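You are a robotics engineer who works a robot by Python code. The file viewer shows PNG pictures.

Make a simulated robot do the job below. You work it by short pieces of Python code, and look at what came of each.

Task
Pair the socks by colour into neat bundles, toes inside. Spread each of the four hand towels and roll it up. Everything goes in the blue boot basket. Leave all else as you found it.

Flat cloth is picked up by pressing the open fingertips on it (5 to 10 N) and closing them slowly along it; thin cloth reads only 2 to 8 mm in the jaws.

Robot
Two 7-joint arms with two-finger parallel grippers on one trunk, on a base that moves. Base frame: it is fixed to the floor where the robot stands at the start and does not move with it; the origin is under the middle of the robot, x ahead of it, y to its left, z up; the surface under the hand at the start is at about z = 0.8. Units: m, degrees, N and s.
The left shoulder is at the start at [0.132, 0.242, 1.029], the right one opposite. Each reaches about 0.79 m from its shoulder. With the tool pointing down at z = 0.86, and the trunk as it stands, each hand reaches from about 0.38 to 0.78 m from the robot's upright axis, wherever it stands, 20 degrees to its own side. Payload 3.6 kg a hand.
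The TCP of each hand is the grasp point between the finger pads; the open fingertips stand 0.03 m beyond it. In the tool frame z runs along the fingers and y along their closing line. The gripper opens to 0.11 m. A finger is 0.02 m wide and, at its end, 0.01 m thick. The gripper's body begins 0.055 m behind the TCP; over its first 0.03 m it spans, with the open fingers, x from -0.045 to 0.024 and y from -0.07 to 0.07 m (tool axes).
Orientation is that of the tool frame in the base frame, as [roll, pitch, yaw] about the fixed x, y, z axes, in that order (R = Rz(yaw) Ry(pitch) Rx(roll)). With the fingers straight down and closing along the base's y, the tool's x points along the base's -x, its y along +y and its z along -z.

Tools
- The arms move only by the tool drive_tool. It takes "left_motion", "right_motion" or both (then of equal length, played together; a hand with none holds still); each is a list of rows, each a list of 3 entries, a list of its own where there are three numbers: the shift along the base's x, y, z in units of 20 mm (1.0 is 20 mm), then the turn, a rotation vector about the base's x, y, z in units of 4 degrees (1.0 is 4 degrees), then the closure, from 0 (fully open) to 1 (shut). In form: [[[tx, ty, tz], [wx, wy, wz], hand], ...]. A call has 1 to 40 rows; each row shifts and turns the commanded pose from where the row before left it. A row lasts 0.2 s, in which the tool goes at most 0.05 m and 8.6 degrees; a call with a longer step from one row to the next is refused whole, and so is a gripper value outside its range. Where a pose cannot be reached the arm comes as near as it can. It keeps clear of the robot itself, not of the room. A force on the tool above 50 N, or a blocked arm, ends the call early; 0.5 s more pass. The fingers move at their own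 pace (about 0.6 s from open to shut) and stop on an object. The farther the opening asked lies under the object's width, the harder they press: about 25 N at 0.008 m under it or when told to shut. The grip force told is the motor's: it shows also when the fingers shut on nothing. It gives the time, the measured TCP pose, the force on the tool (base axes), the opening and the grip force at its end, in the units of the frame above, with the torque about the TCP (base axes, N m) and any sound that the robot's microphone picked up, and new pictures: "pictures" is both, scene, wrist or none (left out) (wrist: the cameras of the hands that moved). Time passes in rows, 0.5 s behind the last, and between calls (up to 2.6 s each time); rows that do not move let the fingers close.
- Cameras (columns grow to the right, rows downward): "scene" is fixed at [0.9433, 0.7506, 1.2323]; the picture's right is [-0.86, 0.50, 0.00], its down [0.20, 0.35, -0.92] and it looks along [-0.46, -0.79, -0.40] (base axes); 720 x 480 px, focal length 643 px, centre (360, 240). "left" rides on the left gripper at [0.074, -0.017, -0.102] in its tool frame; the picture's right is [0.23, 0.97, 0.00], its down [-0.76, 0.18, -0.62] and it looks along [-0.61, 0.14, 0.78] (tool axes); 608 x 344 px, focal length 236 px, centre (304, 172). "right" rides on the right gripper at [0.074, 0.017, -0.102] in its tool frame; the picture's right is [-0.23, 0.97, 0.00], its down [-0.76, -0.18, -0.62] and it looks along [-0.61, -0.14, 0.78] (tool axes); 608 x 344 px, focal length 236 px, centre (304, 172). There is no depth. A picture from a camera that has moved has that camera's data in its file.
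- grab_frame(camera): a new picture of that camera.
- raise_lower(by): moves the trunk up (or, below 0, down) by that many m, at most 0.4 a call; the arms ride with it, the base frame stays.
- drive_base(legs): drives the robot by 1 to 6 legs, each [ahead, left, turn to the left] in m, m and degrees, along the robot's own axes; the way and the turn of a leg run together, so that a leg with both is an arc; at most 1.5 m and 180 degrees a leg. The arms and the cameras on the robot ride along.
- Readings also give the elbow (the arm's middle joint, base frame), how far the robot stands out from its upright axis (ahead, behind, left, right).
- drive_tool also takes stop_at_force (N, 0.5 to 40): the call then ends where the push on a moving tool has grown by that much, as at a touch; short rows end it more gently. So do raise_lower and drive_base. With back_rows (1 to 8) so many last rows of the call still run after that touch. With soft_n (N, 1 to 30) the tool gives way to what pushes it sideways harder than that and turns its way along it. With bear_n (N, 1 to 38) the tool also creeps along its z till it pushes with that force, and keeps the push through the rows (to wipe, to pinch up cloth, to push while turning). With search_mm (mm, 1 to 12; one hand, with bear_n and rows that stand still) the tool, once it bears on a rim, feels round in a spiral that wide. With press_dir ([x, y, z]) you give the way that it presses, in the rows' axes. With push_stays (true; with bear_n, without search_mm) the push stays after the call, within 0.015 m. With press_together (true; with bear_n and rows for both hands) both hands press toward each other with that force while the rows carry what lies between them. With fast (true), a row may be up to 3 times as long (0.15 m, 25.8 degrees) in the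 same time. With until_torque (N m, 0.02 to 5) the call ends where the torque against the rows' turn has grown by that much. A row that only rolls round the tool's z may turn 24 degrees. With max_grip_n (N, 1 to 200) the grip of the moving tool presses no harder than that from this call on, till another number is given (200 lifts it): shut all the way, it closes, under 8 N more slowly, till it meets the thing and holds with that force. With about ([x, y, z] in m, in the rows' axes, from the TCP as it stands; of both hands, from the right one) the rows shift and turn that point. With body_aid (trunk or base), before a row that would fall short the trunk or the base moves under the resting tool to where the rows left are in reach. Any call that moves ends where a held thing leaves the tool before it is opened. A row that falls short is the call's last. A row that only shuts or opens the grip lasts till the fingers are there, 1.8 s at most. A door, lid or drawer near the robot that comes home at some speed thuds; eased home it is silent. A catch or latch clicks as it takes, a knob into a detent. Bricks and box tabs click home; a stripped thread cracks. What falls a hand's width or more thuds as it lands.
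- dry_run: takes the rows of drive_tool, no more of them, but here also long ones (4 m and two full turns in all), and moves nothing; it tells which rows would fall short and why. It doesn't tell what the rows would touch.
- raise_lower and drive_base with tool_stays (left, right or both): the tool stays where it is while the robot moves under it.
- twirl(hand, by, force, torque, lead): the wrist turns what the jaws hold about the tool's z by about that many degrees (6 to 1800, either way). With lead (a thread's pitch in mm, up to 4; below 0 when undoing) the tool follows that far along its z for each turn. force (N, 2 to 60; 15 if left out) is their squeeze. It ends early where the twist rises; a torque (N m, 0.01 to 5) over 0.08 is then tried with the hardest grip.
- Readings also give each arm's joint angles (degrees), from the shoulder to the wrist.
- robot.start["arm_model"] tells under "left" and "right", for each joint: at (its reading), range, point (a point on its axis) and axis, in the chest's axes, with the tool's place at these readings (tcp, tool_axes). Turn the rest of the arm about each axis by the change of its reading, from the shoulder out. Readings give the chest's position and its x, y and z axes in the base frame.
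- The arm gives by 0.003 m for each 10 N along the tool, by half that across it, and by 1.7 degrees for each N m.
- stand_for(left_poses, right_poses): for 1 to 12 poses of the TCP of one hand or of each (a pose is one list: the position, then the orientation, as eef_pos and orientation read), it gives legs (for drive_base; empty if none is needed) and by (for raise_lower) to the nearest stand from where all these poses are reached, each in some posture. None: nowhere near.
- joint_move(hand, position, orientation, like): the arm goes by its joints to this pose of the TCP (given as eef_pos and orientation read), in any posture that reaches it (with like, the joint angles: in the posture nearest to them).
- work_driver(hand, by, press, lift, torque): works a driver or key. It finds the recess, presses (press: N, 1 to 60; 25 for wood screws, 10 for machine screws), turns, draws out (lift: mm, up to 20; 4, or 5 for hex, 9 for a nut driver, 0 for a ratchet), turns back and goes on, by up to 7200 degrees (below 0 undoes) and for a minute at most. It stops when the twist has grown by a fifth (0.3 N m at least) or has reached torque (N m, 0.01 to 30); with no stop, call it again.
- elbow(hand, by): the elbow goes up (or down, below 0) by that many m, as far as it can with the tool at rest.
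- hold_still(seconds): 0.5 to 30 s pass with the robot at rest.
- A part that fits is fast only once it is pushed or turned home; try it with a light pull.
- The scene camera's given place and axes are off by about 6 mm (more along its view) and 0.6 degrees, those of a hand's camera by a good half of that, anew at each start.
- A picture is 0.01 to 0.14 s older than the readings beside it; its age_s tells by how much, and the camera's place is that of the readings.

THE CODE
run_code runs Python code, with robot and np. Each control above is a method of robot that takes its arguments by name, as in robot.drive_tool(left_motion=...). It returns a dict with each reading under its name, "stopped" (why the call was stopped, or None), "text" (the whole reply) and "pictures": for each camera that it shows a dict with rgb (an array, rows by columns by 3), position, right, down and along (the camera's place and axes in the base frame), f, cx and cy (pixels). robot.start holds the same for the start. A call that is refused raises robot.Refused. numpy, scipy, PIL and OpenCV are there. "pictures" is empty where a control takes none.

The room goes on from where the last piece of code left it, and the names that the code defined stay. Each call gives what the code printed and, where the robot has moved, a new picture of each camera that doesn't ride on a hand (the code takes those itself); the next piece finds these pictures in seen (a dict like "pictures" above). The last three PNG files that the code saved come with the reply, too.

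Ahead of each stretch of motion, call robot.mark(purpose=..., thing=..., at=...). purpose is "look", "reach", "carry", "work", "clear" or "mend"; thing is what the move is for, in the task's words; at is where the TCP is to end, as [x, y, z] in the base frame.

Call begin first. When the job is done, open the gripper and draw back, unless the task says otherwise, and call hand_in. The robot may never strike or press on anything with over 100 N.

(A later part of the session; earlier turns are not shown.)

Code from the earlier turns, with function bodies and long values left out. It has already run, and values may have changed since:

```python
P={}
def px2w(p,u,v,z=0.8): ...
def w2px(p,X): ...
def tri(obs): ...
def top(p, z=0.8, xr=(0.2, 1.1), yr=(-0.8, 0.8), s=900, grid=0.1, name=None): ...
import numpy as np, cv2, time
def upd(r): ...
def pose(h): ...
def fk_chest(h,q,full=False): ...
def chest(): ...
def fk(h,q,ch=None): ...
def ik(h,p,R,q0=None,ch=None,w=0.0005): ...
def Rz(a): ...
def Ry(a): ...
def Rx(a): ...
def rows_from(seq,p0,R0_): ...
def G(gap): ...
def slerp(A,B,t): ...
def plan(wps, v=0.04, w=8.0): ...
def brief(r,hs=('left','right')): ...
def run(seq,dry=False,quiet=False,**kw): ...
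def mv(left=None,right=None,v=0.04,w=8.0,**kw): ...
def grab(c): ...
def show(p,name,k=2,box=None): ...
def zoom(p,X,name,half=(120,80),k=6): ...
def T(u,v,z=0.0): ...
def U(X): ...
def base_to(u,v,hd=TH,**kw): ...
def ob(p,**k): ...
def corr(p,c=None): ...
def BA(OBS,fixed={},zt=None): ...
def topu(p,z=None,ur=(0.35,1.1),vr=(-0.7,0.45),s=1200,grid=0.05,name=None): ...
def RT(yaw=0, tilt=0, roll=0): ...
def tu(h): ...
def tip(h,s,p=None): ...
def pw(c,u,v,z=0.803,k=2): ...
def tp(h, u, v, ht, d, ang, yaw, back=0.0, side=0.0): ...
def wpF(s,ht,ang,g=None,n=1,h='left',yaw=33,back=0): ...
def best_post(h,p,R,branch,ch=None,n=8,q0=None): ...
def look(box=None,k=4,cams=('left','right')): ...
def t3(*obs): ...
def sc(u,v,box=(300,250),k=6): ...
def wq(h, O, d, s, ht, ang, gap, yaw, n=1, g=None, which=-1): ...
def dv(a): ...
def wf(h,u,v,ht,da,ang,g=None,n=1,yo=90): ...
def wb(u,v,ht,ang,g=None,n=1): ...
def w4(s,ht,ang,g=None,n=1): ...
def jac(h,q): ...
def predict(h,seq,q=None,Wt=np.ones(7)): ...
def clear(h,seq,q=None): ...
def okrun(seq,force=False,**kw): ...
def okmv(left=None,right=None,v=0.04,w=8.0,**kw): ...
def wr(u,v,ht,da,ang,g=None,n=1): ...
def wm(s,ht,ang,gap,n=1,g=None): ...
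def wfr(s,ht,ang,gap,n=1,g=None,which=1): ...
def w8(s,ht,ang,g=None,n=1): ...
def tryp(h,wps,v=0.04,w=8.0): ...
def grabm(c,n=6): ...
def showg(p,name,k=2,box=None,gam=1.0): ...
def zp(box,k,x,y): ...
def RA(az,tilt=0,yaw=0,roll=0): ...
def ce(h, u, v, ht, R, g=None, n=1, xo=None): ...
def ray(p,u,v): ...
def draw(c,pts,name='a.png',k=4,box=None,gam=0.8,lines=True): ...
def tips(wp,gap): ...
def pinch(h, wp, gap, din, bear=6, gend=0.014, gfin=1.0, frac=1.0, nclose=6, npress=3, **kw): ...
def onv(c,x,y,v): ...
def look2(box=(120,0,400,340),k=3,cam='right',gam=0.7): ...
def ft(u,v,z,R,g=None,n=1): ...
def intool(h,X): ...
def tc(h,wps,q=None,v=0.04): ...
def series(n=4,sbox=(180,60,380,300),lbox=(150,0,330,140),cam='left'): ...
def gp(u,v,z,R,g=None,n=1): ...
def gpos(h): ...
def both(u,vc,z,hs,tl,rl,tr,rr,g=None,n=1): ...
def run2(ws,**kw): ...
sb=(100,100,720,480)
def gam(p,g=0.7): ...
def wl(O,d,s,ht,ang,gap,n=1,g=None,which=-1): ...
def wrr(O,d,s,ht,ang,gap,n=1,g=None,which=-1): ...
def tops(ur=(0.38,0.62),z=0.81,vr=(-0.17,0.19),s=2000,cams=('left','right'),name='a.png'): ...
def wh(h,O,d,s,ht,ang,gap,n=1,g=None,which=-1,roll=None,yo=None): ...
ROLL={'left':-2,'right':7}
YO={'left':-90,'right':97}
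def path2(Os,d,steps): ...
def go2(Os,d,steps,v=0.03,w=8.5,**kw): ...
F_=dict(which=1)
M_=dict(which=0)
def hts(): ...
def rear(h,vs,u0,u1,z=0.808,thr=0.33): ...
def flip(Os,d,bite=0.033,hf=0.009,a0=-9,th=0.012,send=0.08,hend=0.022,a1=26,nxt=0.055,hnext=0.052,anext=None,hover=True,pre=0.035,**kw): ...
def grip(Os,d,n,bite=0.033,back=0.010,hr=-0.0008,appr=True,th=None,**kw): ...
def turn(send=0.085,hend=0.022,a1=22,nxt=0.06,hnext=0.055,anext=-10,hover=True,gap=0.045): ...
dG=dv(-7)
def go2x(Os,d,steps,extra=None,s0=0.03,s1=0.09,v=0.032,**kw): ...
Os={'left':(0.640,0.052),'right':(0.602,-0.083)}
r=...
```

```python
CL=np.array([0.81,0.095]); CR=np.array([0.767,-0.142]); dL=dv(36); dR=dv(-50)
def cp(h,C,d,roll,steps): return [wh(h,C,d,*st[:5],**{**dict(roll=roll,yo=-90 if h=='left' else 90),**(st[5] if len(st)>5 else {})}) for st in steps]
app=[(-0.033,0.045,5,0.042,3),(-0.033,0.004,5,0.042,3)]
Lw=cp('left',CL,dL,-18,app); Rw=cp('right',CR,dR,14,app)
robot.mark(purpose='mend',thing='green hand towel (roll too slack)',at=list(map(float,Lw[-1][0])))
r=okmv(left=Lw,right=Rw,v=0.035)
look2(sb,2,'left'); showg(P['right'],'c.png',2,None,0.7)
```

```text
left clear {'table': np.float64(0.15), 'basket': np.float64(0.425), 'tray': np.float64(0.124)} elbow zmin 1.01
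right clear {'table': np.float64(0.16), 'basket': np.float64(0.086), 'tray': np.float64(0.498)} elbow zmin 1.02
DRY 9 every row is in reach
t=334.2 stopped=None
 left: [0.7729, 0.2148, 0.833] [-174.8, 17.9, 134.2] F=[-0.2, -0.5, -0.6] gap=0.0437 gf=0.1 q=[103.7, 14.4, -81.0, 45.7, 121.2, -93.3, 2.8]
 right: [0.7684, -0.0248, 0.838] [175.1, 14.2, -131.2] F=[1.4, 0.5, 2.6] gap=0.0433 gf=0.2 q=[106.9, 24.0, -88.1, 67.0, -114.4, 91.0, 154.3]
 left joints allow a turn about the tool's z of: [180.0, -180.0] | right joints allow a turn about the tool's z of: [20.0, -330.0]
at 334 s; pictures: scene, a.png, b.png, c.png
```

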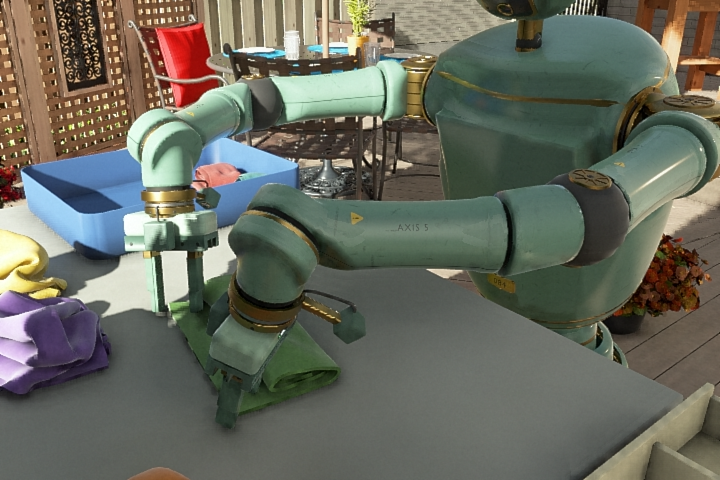

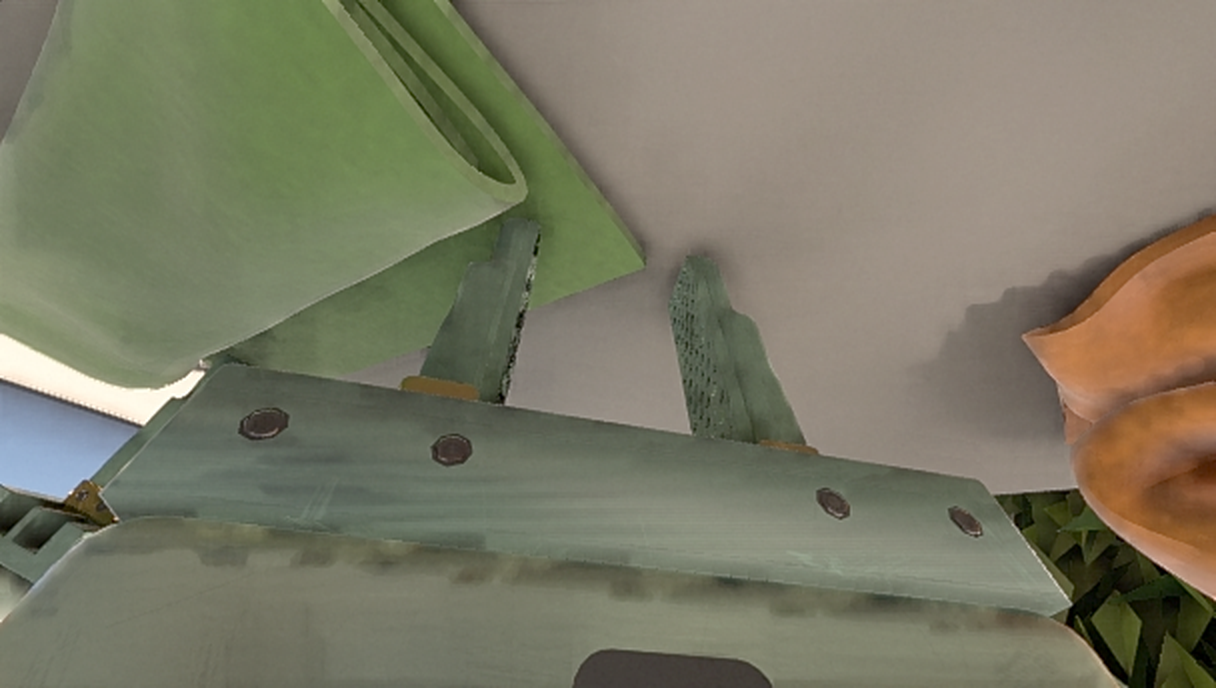

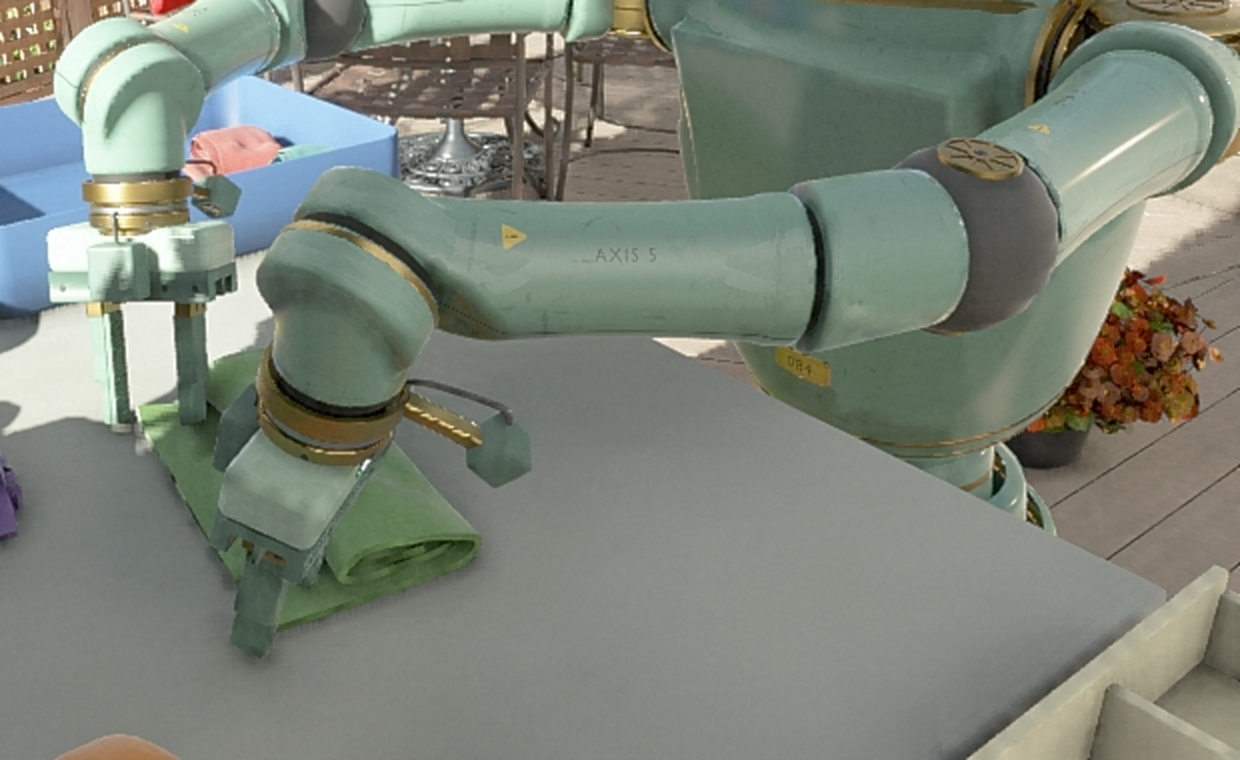

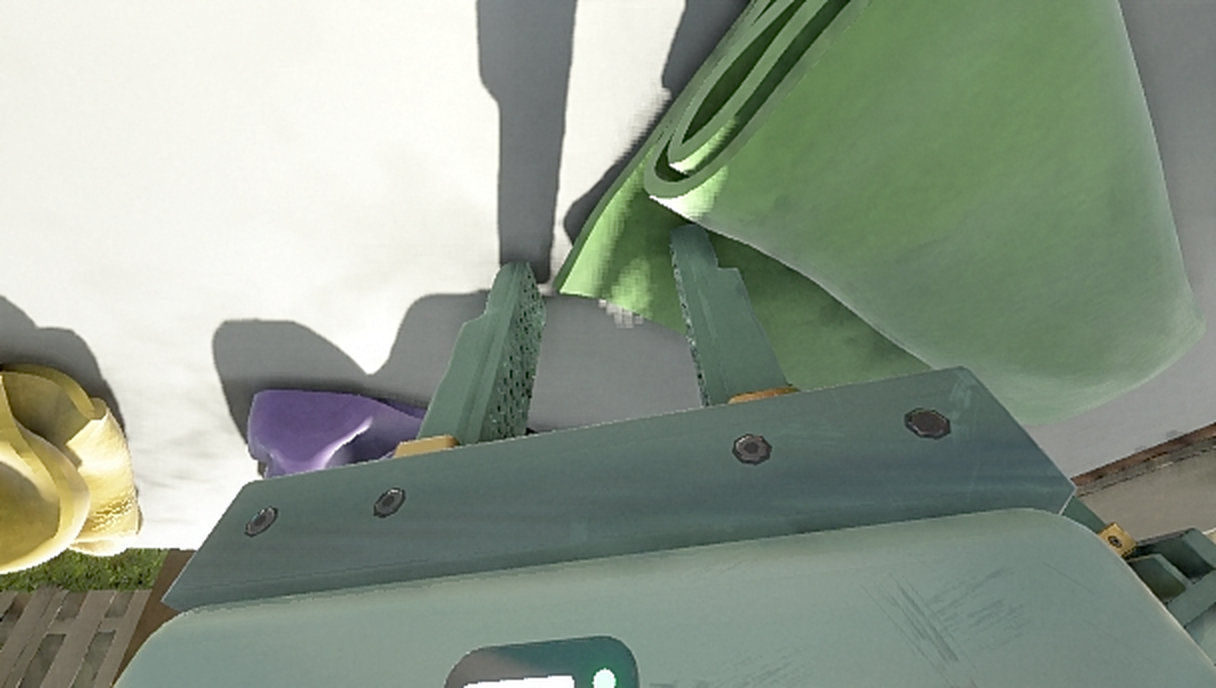

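```python
cl=[(-0.033,0.004,5,0.042,2),(-0.033,0.004,7,0.014,5),(-0.033,0.004,7,0.004,2,dict(g=1.0))]
r=okmv(left=cp('left',CL,dL,-18,cl),right=cp('right',CR,dR,14,cl),v=0.035,bear_n=5,press_dir=[0,0,-1]); hts()
look2(sb,2,'left'); showg(P['right'],'c.png',2,None,0.7)
```

```text
left clear {'table': np.float64(0.146), 'basket': np.float64(0.476), 'tray': np.float64(0.116)} elbow zmin 1.006
right clear {'table': np.float64(0.158), 'basket': np.float64(0.084), 'tray': np.float64(0.521)} elbow zmin 1.018
DRY 9 every row is in reach
t=336.4 stopped=None
 left: [0.7618, 0.2031, 0.8315] [-173.4, 18.4, 134.9] F=[1.2, 0.3, 4.8] gap=0.0029 gf=22.3 q=[103.0, 16.2, -81.0, 51.1, 121.3, -92.5, 6.5]
 right: [0.7539, -0.0138, 0.8383] [173.2, 13.9, -131.6] F=[1.2, -0.5, 5.5] gap=0.0032 gf=21.1 q=[106.4, 24.0, -87.4, 69.4, -113.8, 91.5, 156.5]
 left joints allow a turn about the tool's z of: [180.0, -180.0] | right joints allow a turn about the tool's z of: [20.0, -330.0]
left rear [0.7852 0.0765 0.0024] front [0.7876 0.0781 0.0021]
right rear [ 0.7455 -0.1179  0.0056] front [ 0.7476 -0.1203  0.0052]
at 336 s; pictures: scene, a.png, b.png, c.png
```

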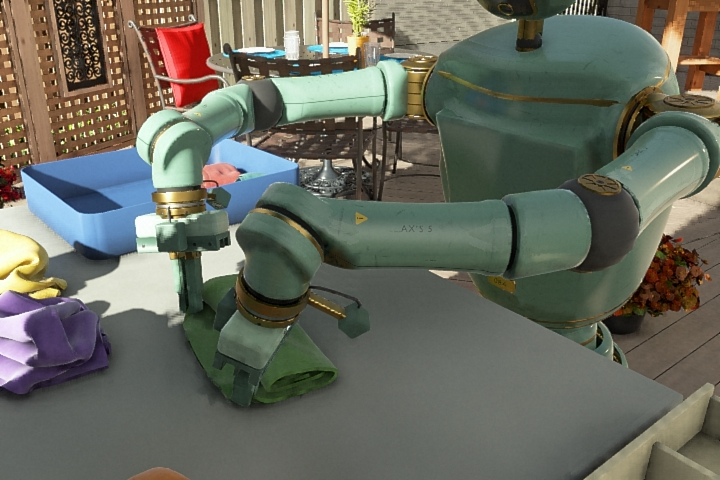

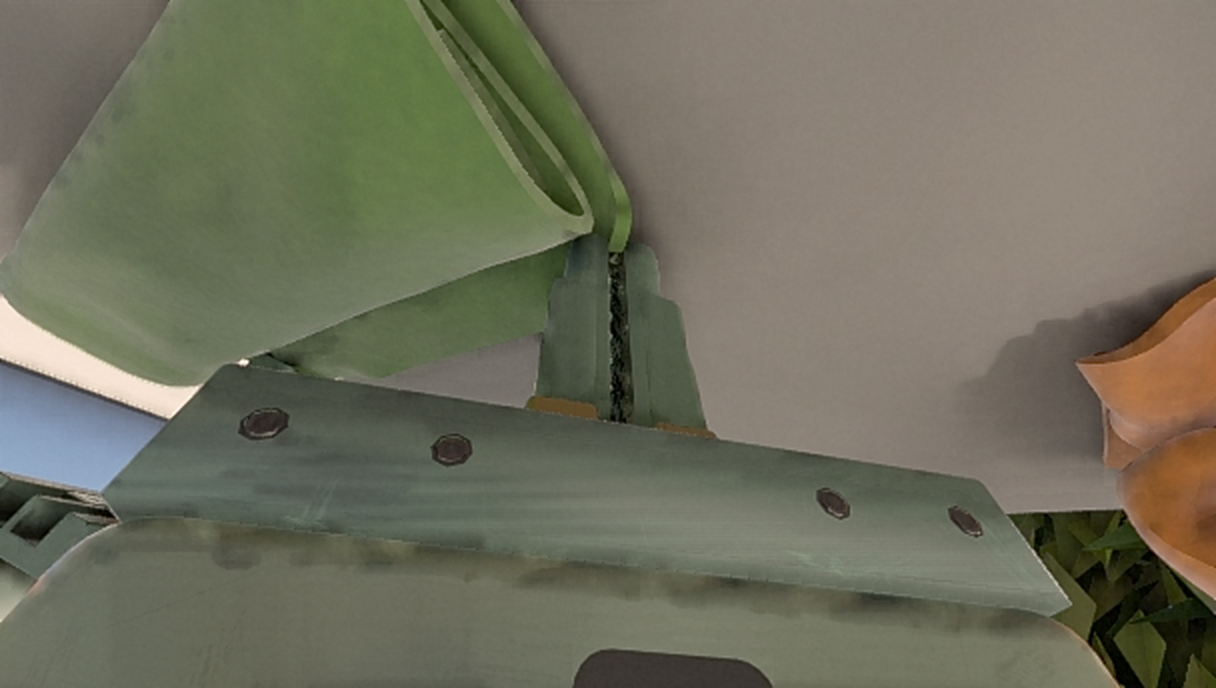

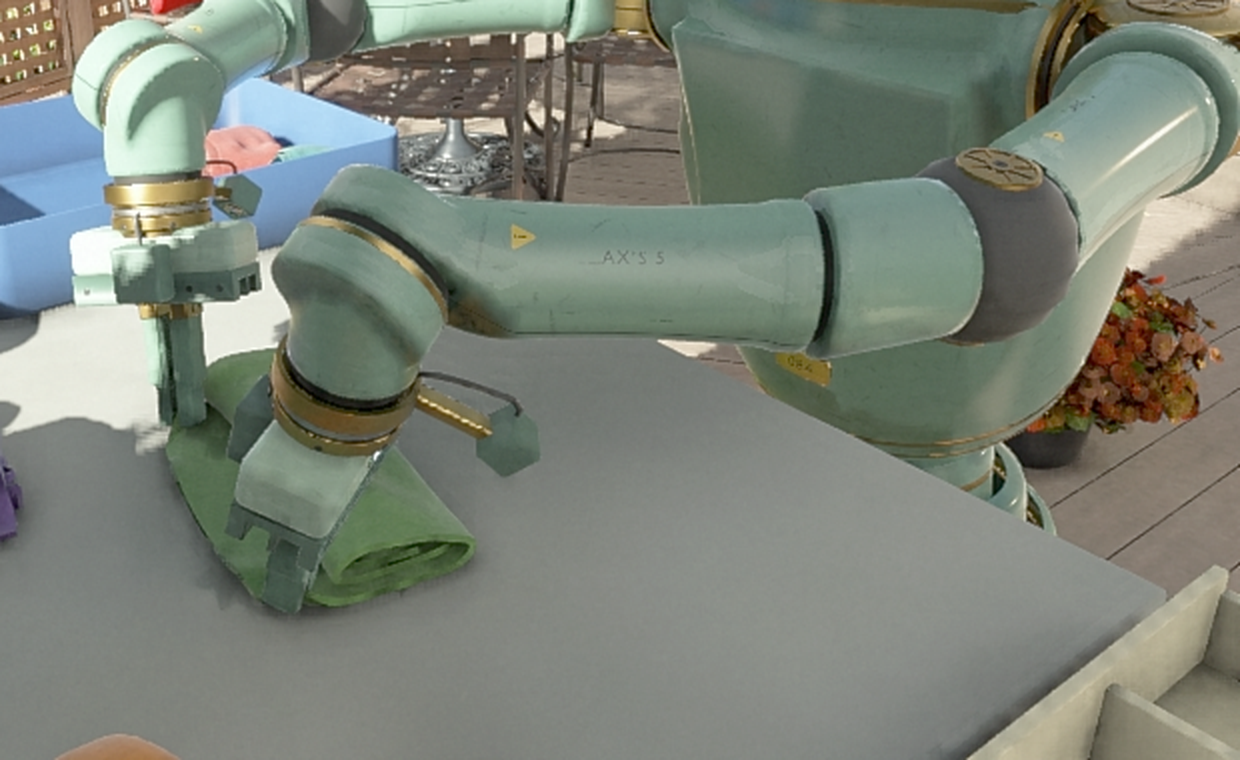

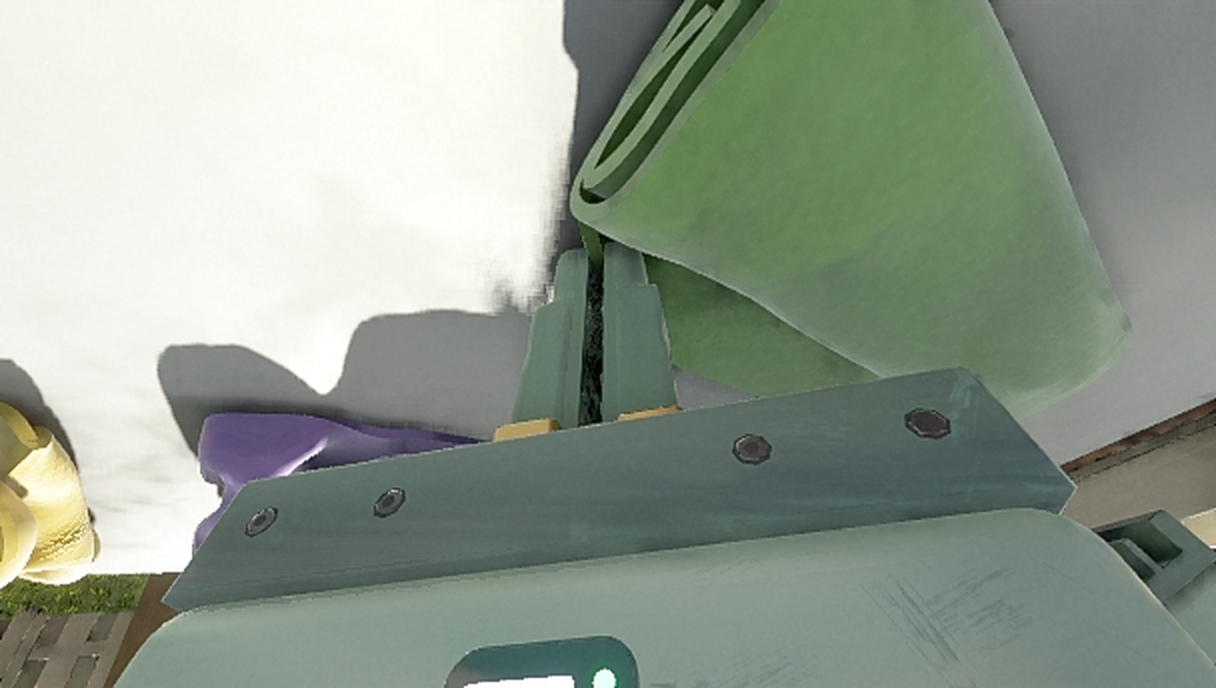

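```python
def bt(u,vc,z,hs,tilt,roll,yaw=0,g=None,n=1,az=0,dzr=0.003):
    # fingertip points; yaw>0 turns both closing lines outward at the front
    c=np.array([u,vc]); e=np.array(dv(az+90)[:2])
    a=c+e*hs; b=c-e*hs
    return ft(a[0],a[1],z,Rz(az)*RT(-90+yaw,tilt,-roll),g,n),ft(b[0],b[1],z+dzr,Rz(az)*RT(90-yaw,tilt,roll),g,n)
ws=[bt(0.765,-0.018,0.90,0.10,12,20,35,az=-9,n=3),bt(0.78,-0.005,1.06,0.10,34,25,24,az=-4,n=3),bt(0.82,0.015,1.215,0.10,54,30,15,n=4)]
robot.mark(purpose='mend',thing='green hand towel (shake out)',at=list(map(float,ws[-1][0][0])))
r=run2(ws,v=0.04,w=8)
look2((0,0,480,480),2,'left')
```

```text
left clear {'table': np.float64(0.157), 'basket': np.float64(0.488), 'tray': np.float64(0.119)} elbow zmin 1.017
right clear {'table': np.float64(0.17), 'basket': np.float64(0.096), 'tray': np.float64(0.532)} elbow zmin 1.031
DRY 11 every row is in reach
t=339.0 stopped=None
 left: [0.7695, 0.2415, 1.2271] [133.4, 41.4, 110.2] F=[1.0, -1.3, -1.1] gap=0.0027 gf=21.9 q=[132.3, 25.6, -70.0, 67.6, 99.4, -85.3, 10.1]
 right: [0.8025, 0.0262, 1.2318] [-133.1, 41.2, -93.2] F=[0.9, -1.0, 0.1] gap=0.0027 gf=20.2 q=[136.6, 17.8, -77.0, 62.3, -126.1, 81.0, 146.2]
 left joints allow a turn about the tool's z of: [180.0, -160.0] | right joints allow a turn about the tool's z of: [40.0, -320.0]
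at 339 s; pictures: scene, a.png, b.png
```

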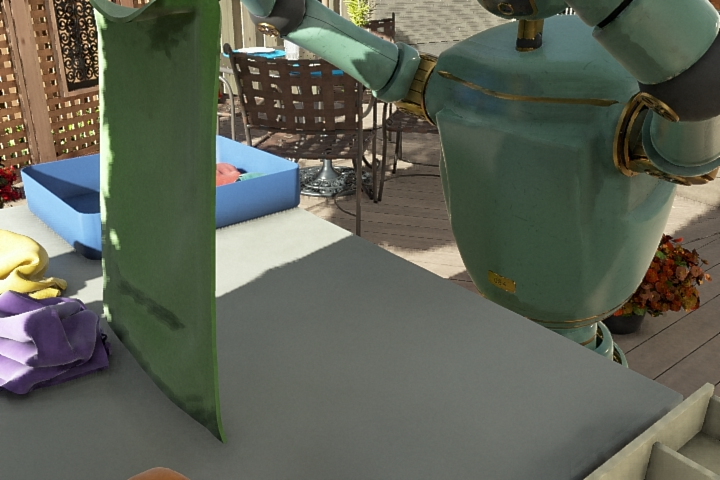

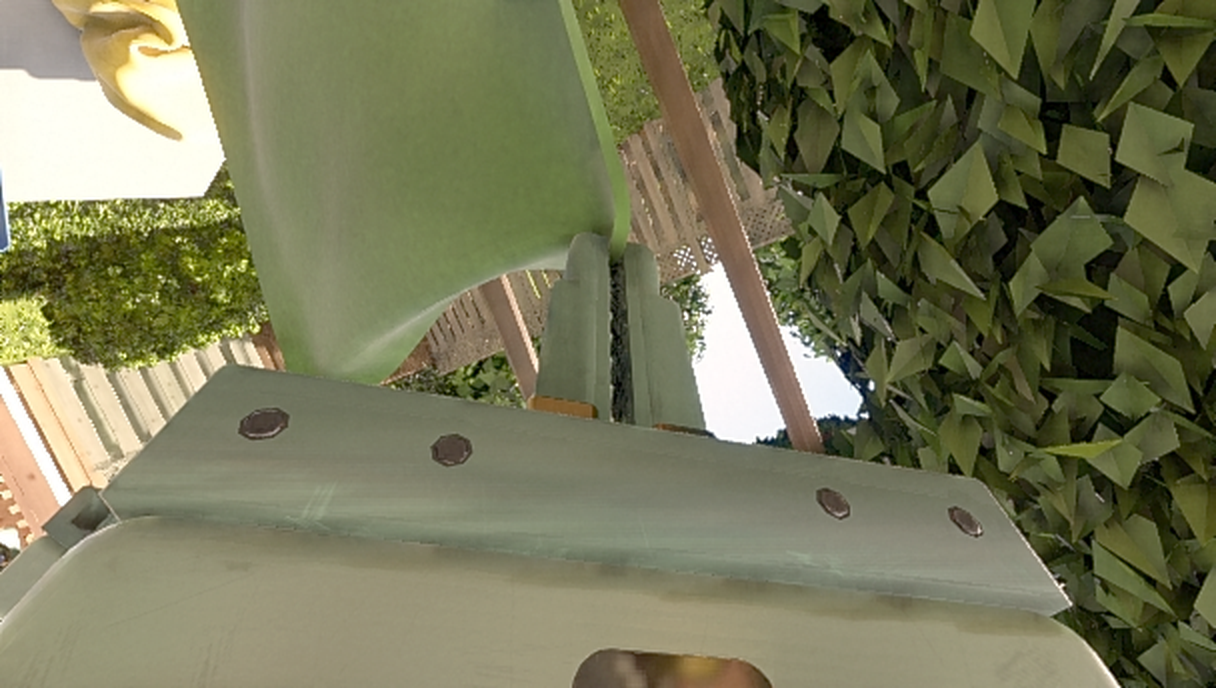

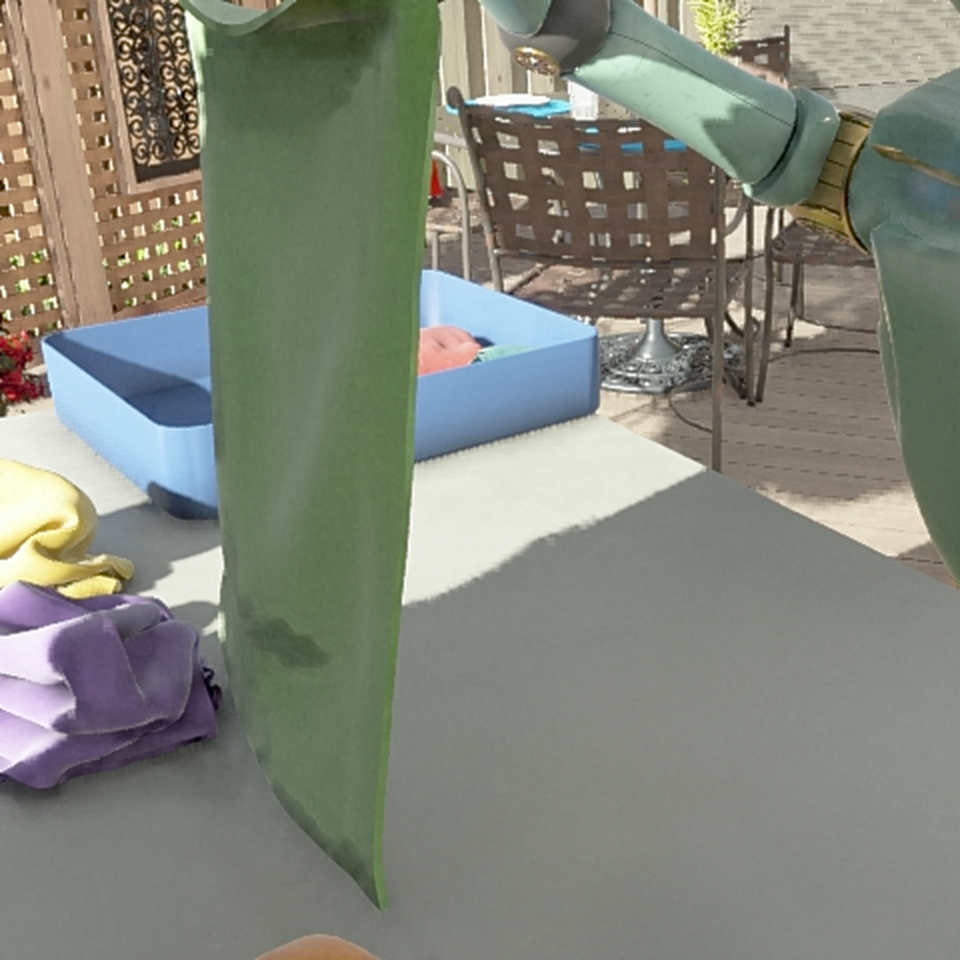

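```python
ws=[bt(0.81,0.012,1.20,0.105,53,30,15,n=2),bt(0.76,0.01,1.165,0.106,48,28,13,n=2),bt(0.60,0.004,1.0,0.106,27,18,6),bt(0.475,0.0,0.868,0.106,7,9,-2),bt(0.437,0.0,0.818,0.106,0,6,-6,n=2)]
robot.mark(purpose='work',thing='green hand towel (spread)',at=list(map(float,ws[-1][0][0])))
r=run2(ws,v=0.032,w=7)
look2(sb,2,'left'); showg(P['right'],'c.png',2,None,0.7)
```

```text
left clear {'table': np.float64(0.177), 'basket': np.float64(0.465), 'tray': np.float64(0.126)} elbow zmin 1.049
right clear {'table': np.float64(0.18), 'basket': np.float64(0.112), 'tray': np.float64(0.485)} elbow zmin 1.056
DRY 19 every row is in reach
t=343.7 stopped=None
 left: [0.4133, 0.1734, 0.8482] [179.1, 6.3, 92.7] F=[0.7, -4.0, -0.3] gap=0.0029 gf=22.0 q=[113.5, 42.8, -92.5, 142.5, 121.5, -97.7, 34.1]
 right: [0.4462, -0.041, 0.8504] [-179.2, 6.6, -75.4] F=[-0.9, 3.7, 0.4] gap=0.0027 gf=19.9 q=[115.2, 36.3, -93.6, 139.5, -116.7, 95.5, 157.9]
 left joints allow a turn about the tool's z of: [240.0, -180.0] | right joints allow a turn about the tool's z of: [50.0, -330.0]
at 344 s; pictures: scene, a.png, b.png, c.png
```

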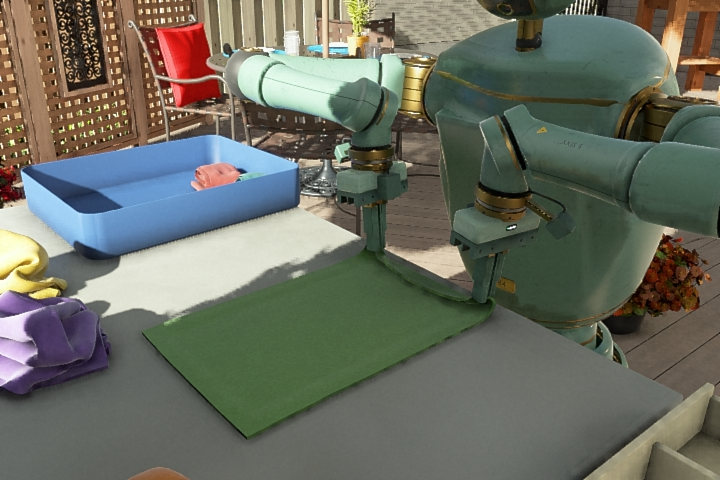

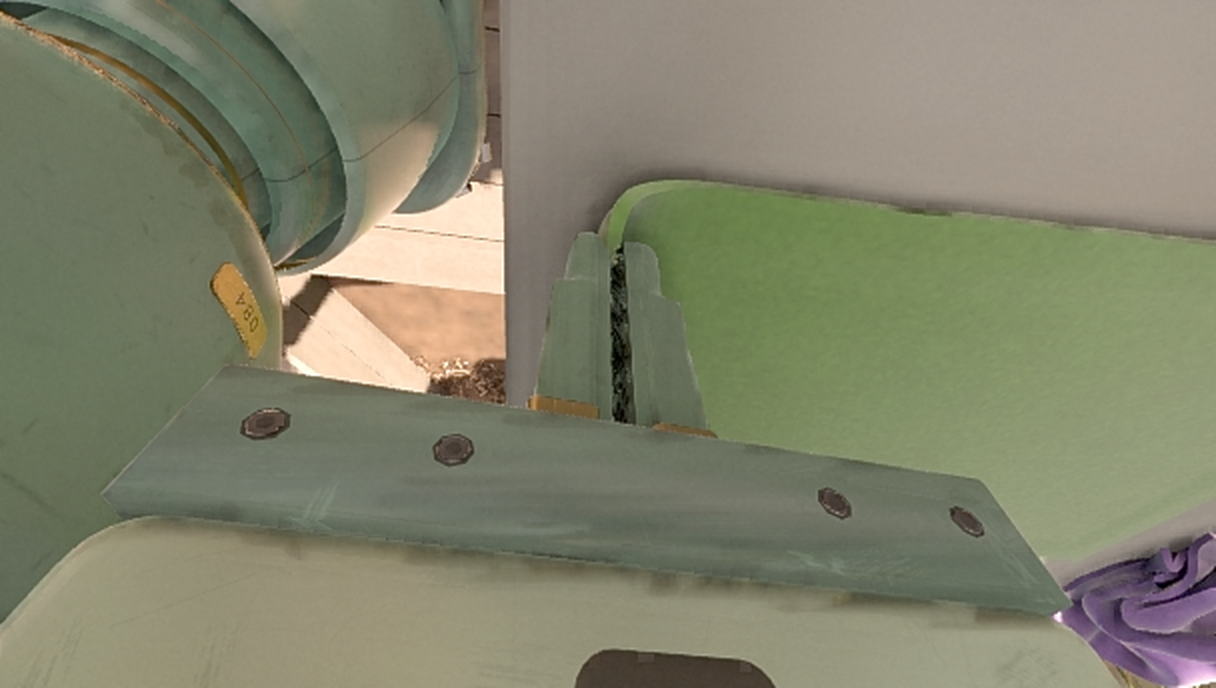

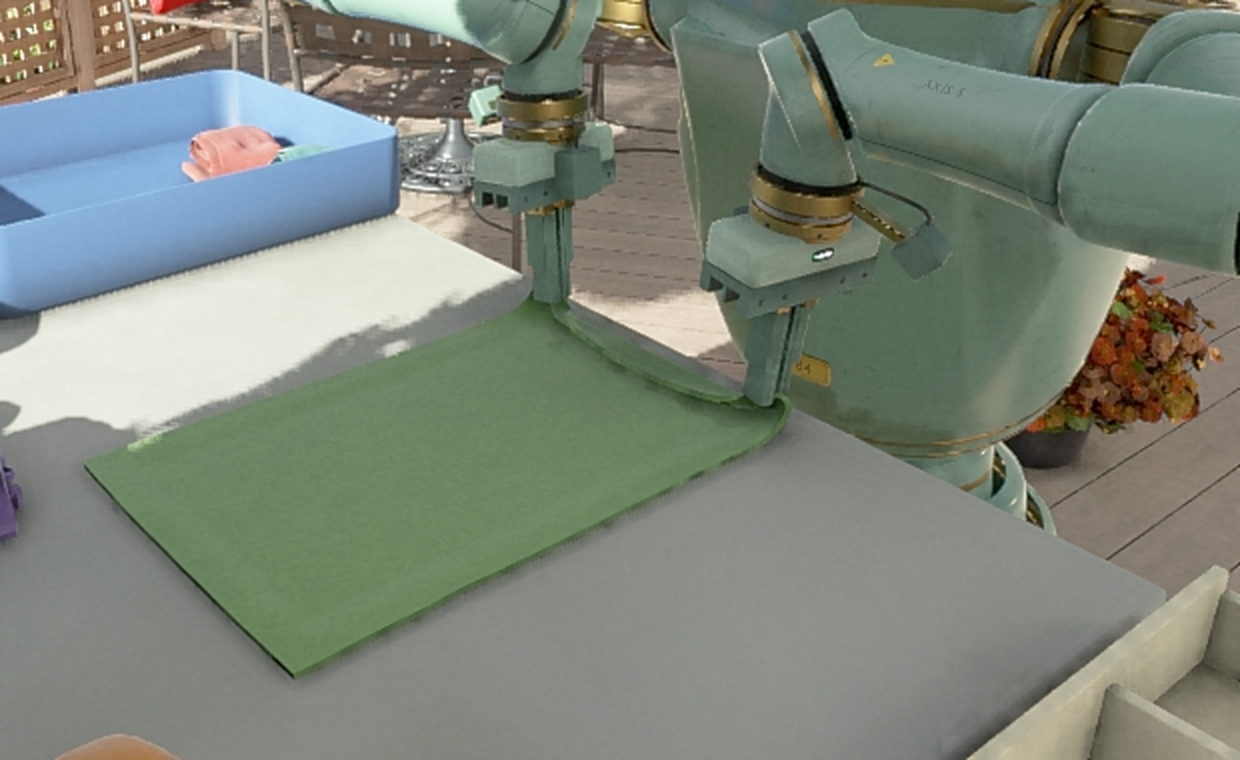

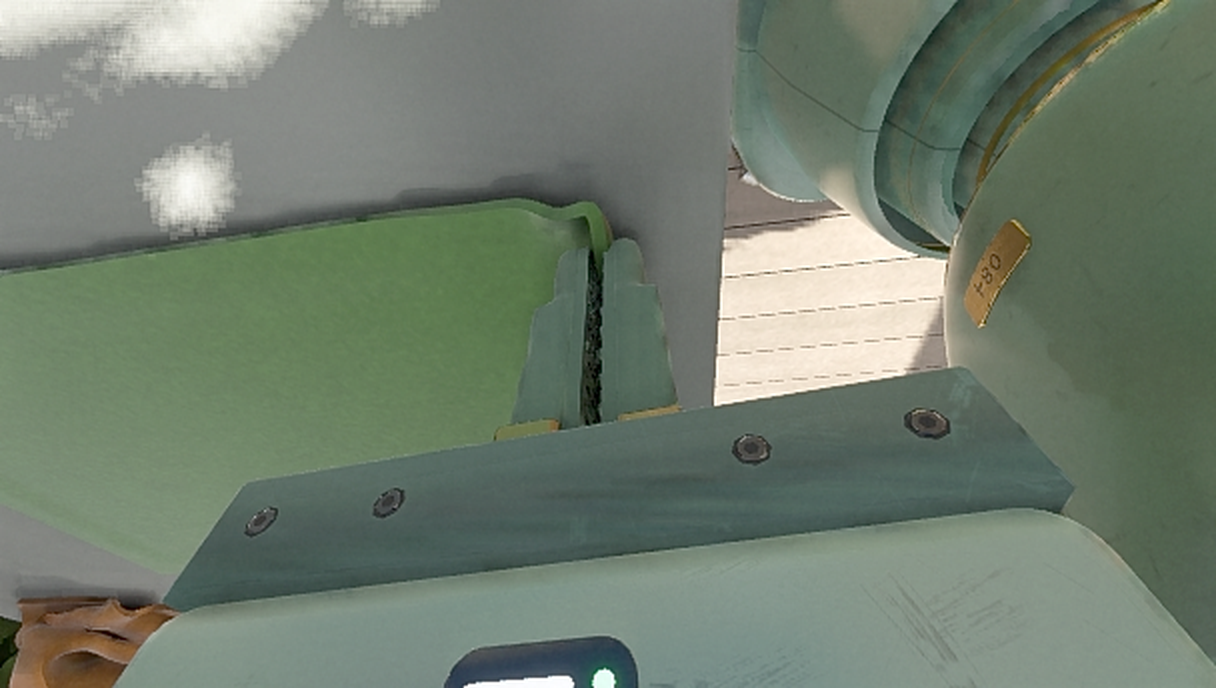

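```python
ws=[bt(0.45,0.0,0.819,0.105,-12,5,-5,n=2),bt(0.462,0.0,0.813,0.105,-26,5,-4,n=2),bt(0.474,0.0,0.817,0.105,-26,5,-4,G(0.022),3),bt(0.484,0.0,0.832,0.10,-20,4,-4,G(0.03),1),bt(0.455,0.0,0.853,0.068,0,4,-4,G(0.036),3)]
robot.mark(purpose='work',thing='green hand towel (roll)',at=list(map(float,ws[1][0][0])))
r=run2(ws,v=0.03,w=8.5)
for c in ['scene','left','right']: P[c]=grabm(c,2)
tops((0.39,0.56),0.809,(-0.16,0.16),2400)
showg(P['scene'],'b.png',5,(300,220,540,360),0.65)
print(rear('left',[0.11,0.10,0.09,0.08,0.07],0.41,0.6),rear('right',[-0.11,-0.10,-0.09,-0.08,-0.07],0.41,0.6))
```

```text
left clear {'table': np.float64(0.15), 'basket': np.float64(0.434), 'tray': np.float64(0.112)} elbow zmin 1.033
right clear {'table': np.float64(0.153), 'basket': np.float64(0.1), 'tray': np.float64(0.456)} elbow zmin 1.038
DRY 11 every row is in reach
t=346.6 stopped=None
 left: [0.4404, 0.1375, 0.8827] [179.8, 3.6, 94.8] F=[0.1, -0.1, -0.4] gap=0.0342 gf=0.1 q=[121.8, 32.1, -92.9, 132.8, 130.6, -98.4, 36.7]
 right: [0.4607, -0.0028, 0.8854] [-179.7, 3.7, -77.2] F=[-0.3, -0.1, -0.1] gap=0.0367 gf=0.1 q=[120.0, 27.2, -90.5, 129.9, -110.9, 100.4, 157.0]
 left joints allow a turn about the tool's z of: [250.0, -180.0] | right joints allow a turn about the tool's z of: [50.0, -330.0]
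[np.float64(0.4185), np.float64(0.4165), np.float64(0.415), np.float64(0.414), np.float64(0.413)] [np.float64(0.4145), np.float64(0.4135), np.float64(0.4125), np.float64(0.4115), np.float64(0.41)]
at 347 s; pictures: scene, a.png, b.png
```

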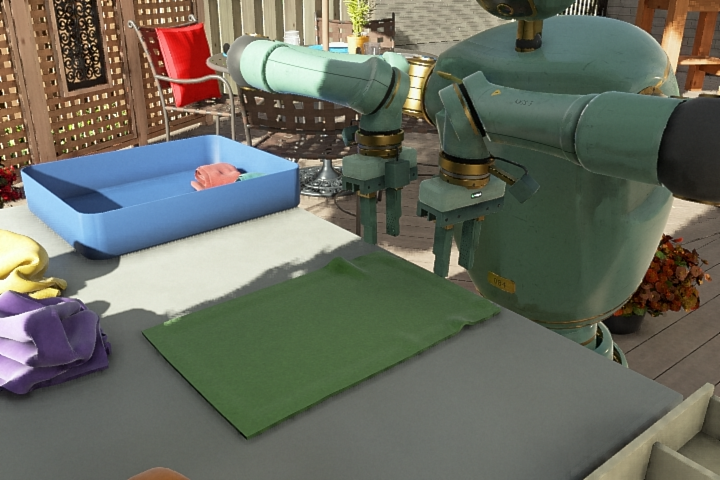

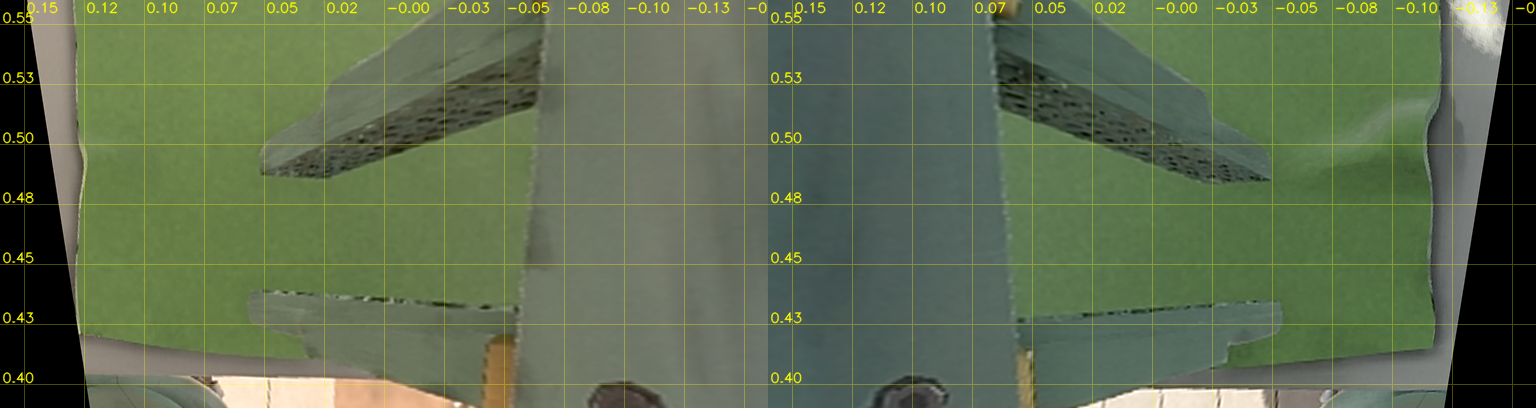

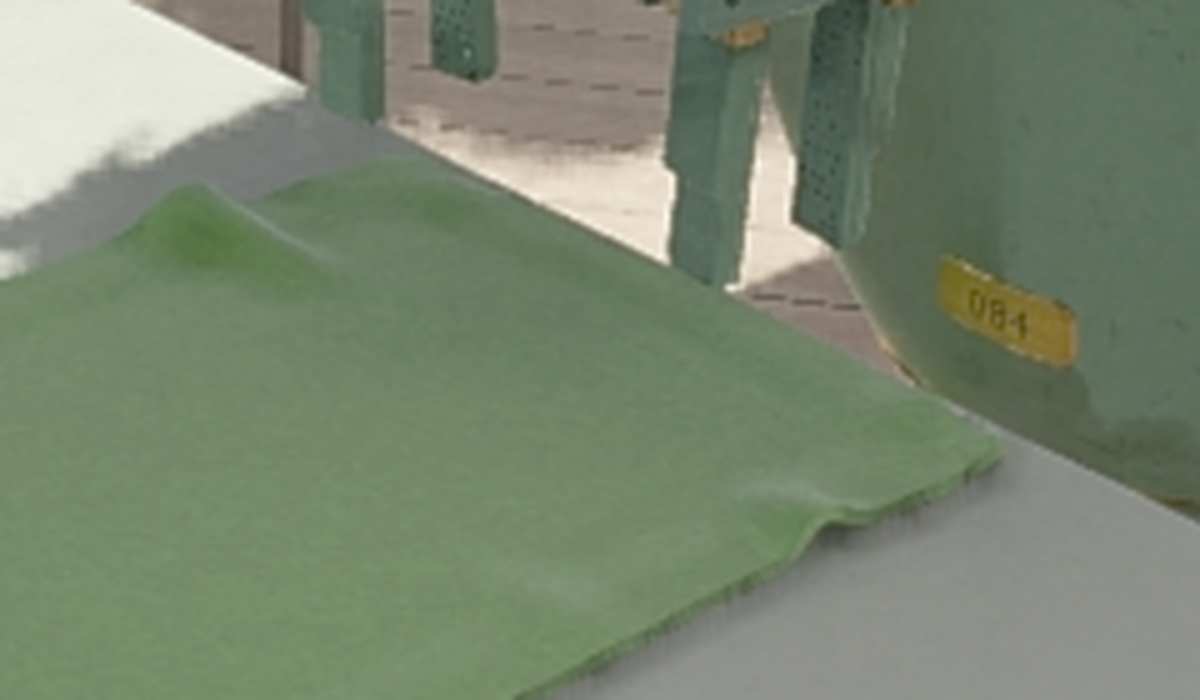

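```python
dG=dv(0); YO['right']=99; ROLL['right']=7; ROLL['left']=-2
Os={'left':(0.413,0.068),'right':(0.410,-0.062)}
robot.mark(purpose='work',thing='green hand towel (roll)',at=list(map(float,T(0.48,0.068,0.845))))
r=go2(Os,dG,[(0.028,0.025,-3,0.035,1,F_),(0.028,0.003,-3,0.035,2,F_)])
r=go2(Os,dG,[(0.028,0.003,-3,0.035,2,F_),(0.028,0.003,-4,0.013,4,F_),(0.028,0.003,-4,0.004,2,dict(which=1,g=1.0))],bear_n=4,press_dir=[0,0,-1]); hts()
look2(sb,2,'left'); showg(P['right'],'c.png',2,None,0.7)
```

```text
left clear {'table': np.float64(0.163), 'basket': np.float64(0.41), 'tray': np.float64(0.15)} elbow zmin 1.071
right clear {'table': np.float64(0.165), 'basket': np.float64(0.115), 'tray': np.float64(0.442)} elbow zmin 1.054
DRY 4 every row is in reach
t=347.9 stopped=None
 left: [0.406, 0.1316, 0.8336] [176.9, 2.2, 98.3] F=[-0.1, -0.1, -0.4] gap=0.0342 gf=0.1 q=[118.1, 28.1, -99.5, 141.0, 116.5, -95.1, 51.5]
 right: [0.4248, -0.002, 0.8367] [-176.5, 6.3, -72.8] F=[-0.5, -0.2, 0.3] gap=0.0338 gf=0.0 q=[114.7, 25.6, -95.9, 139.0, -121.9, 93.8, 166.9]
 left joints allow a turn about the tool's z of: [260.0, -130.0] | right joints allow a turn about the tool's z of: [40.0, -350.0]
left clear {'table': np.float64(0.163), 'basket': np.float64(0.41), 'tray': np.float64(0.149)} elbow zmin 1.07
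right clear {'table': np.float64(0.165), 'basket': np.float64(0.117), 'tray': np.float64(0.441)} elbow zmin 1.057
DRY 8 every row is in reach
t=350.0 stopped=None
 left: [0.4211, 0.1331, 0.8318] [175.9, 1.7, 98.9] F=[-1.4, -1.9, 4.6] gap=0.0044 gf=25.1 q=[118.0, 28.3, -100.1, 138.5, 115.9, -95.7, 49.8]
 right: [0.4373, 0.0008, 0.8358] [-174.7, 6.5, -71.9] F=[-1.9, 0.8, 4.0] gap=0.0042 gf=24.4 q=[115.0, 26.2, -96.6, 137.7, -123.2, 93.1, 164.8]
 left joints allow a turn about the tool's z of: [260.0, -130.0] | right joints allow a turn about the tool's z of: [40.0, -350.0]
left rear [0.4362 0.0677 0.0007] front [0.4406 0.0678 0.001 ]
right rear [ 0.4326 -0.0611  0.0019] front [ 0.4367 -0.0605  0.0023]
at 350 s; pictures: scene, a.png, b.png, c.png
```

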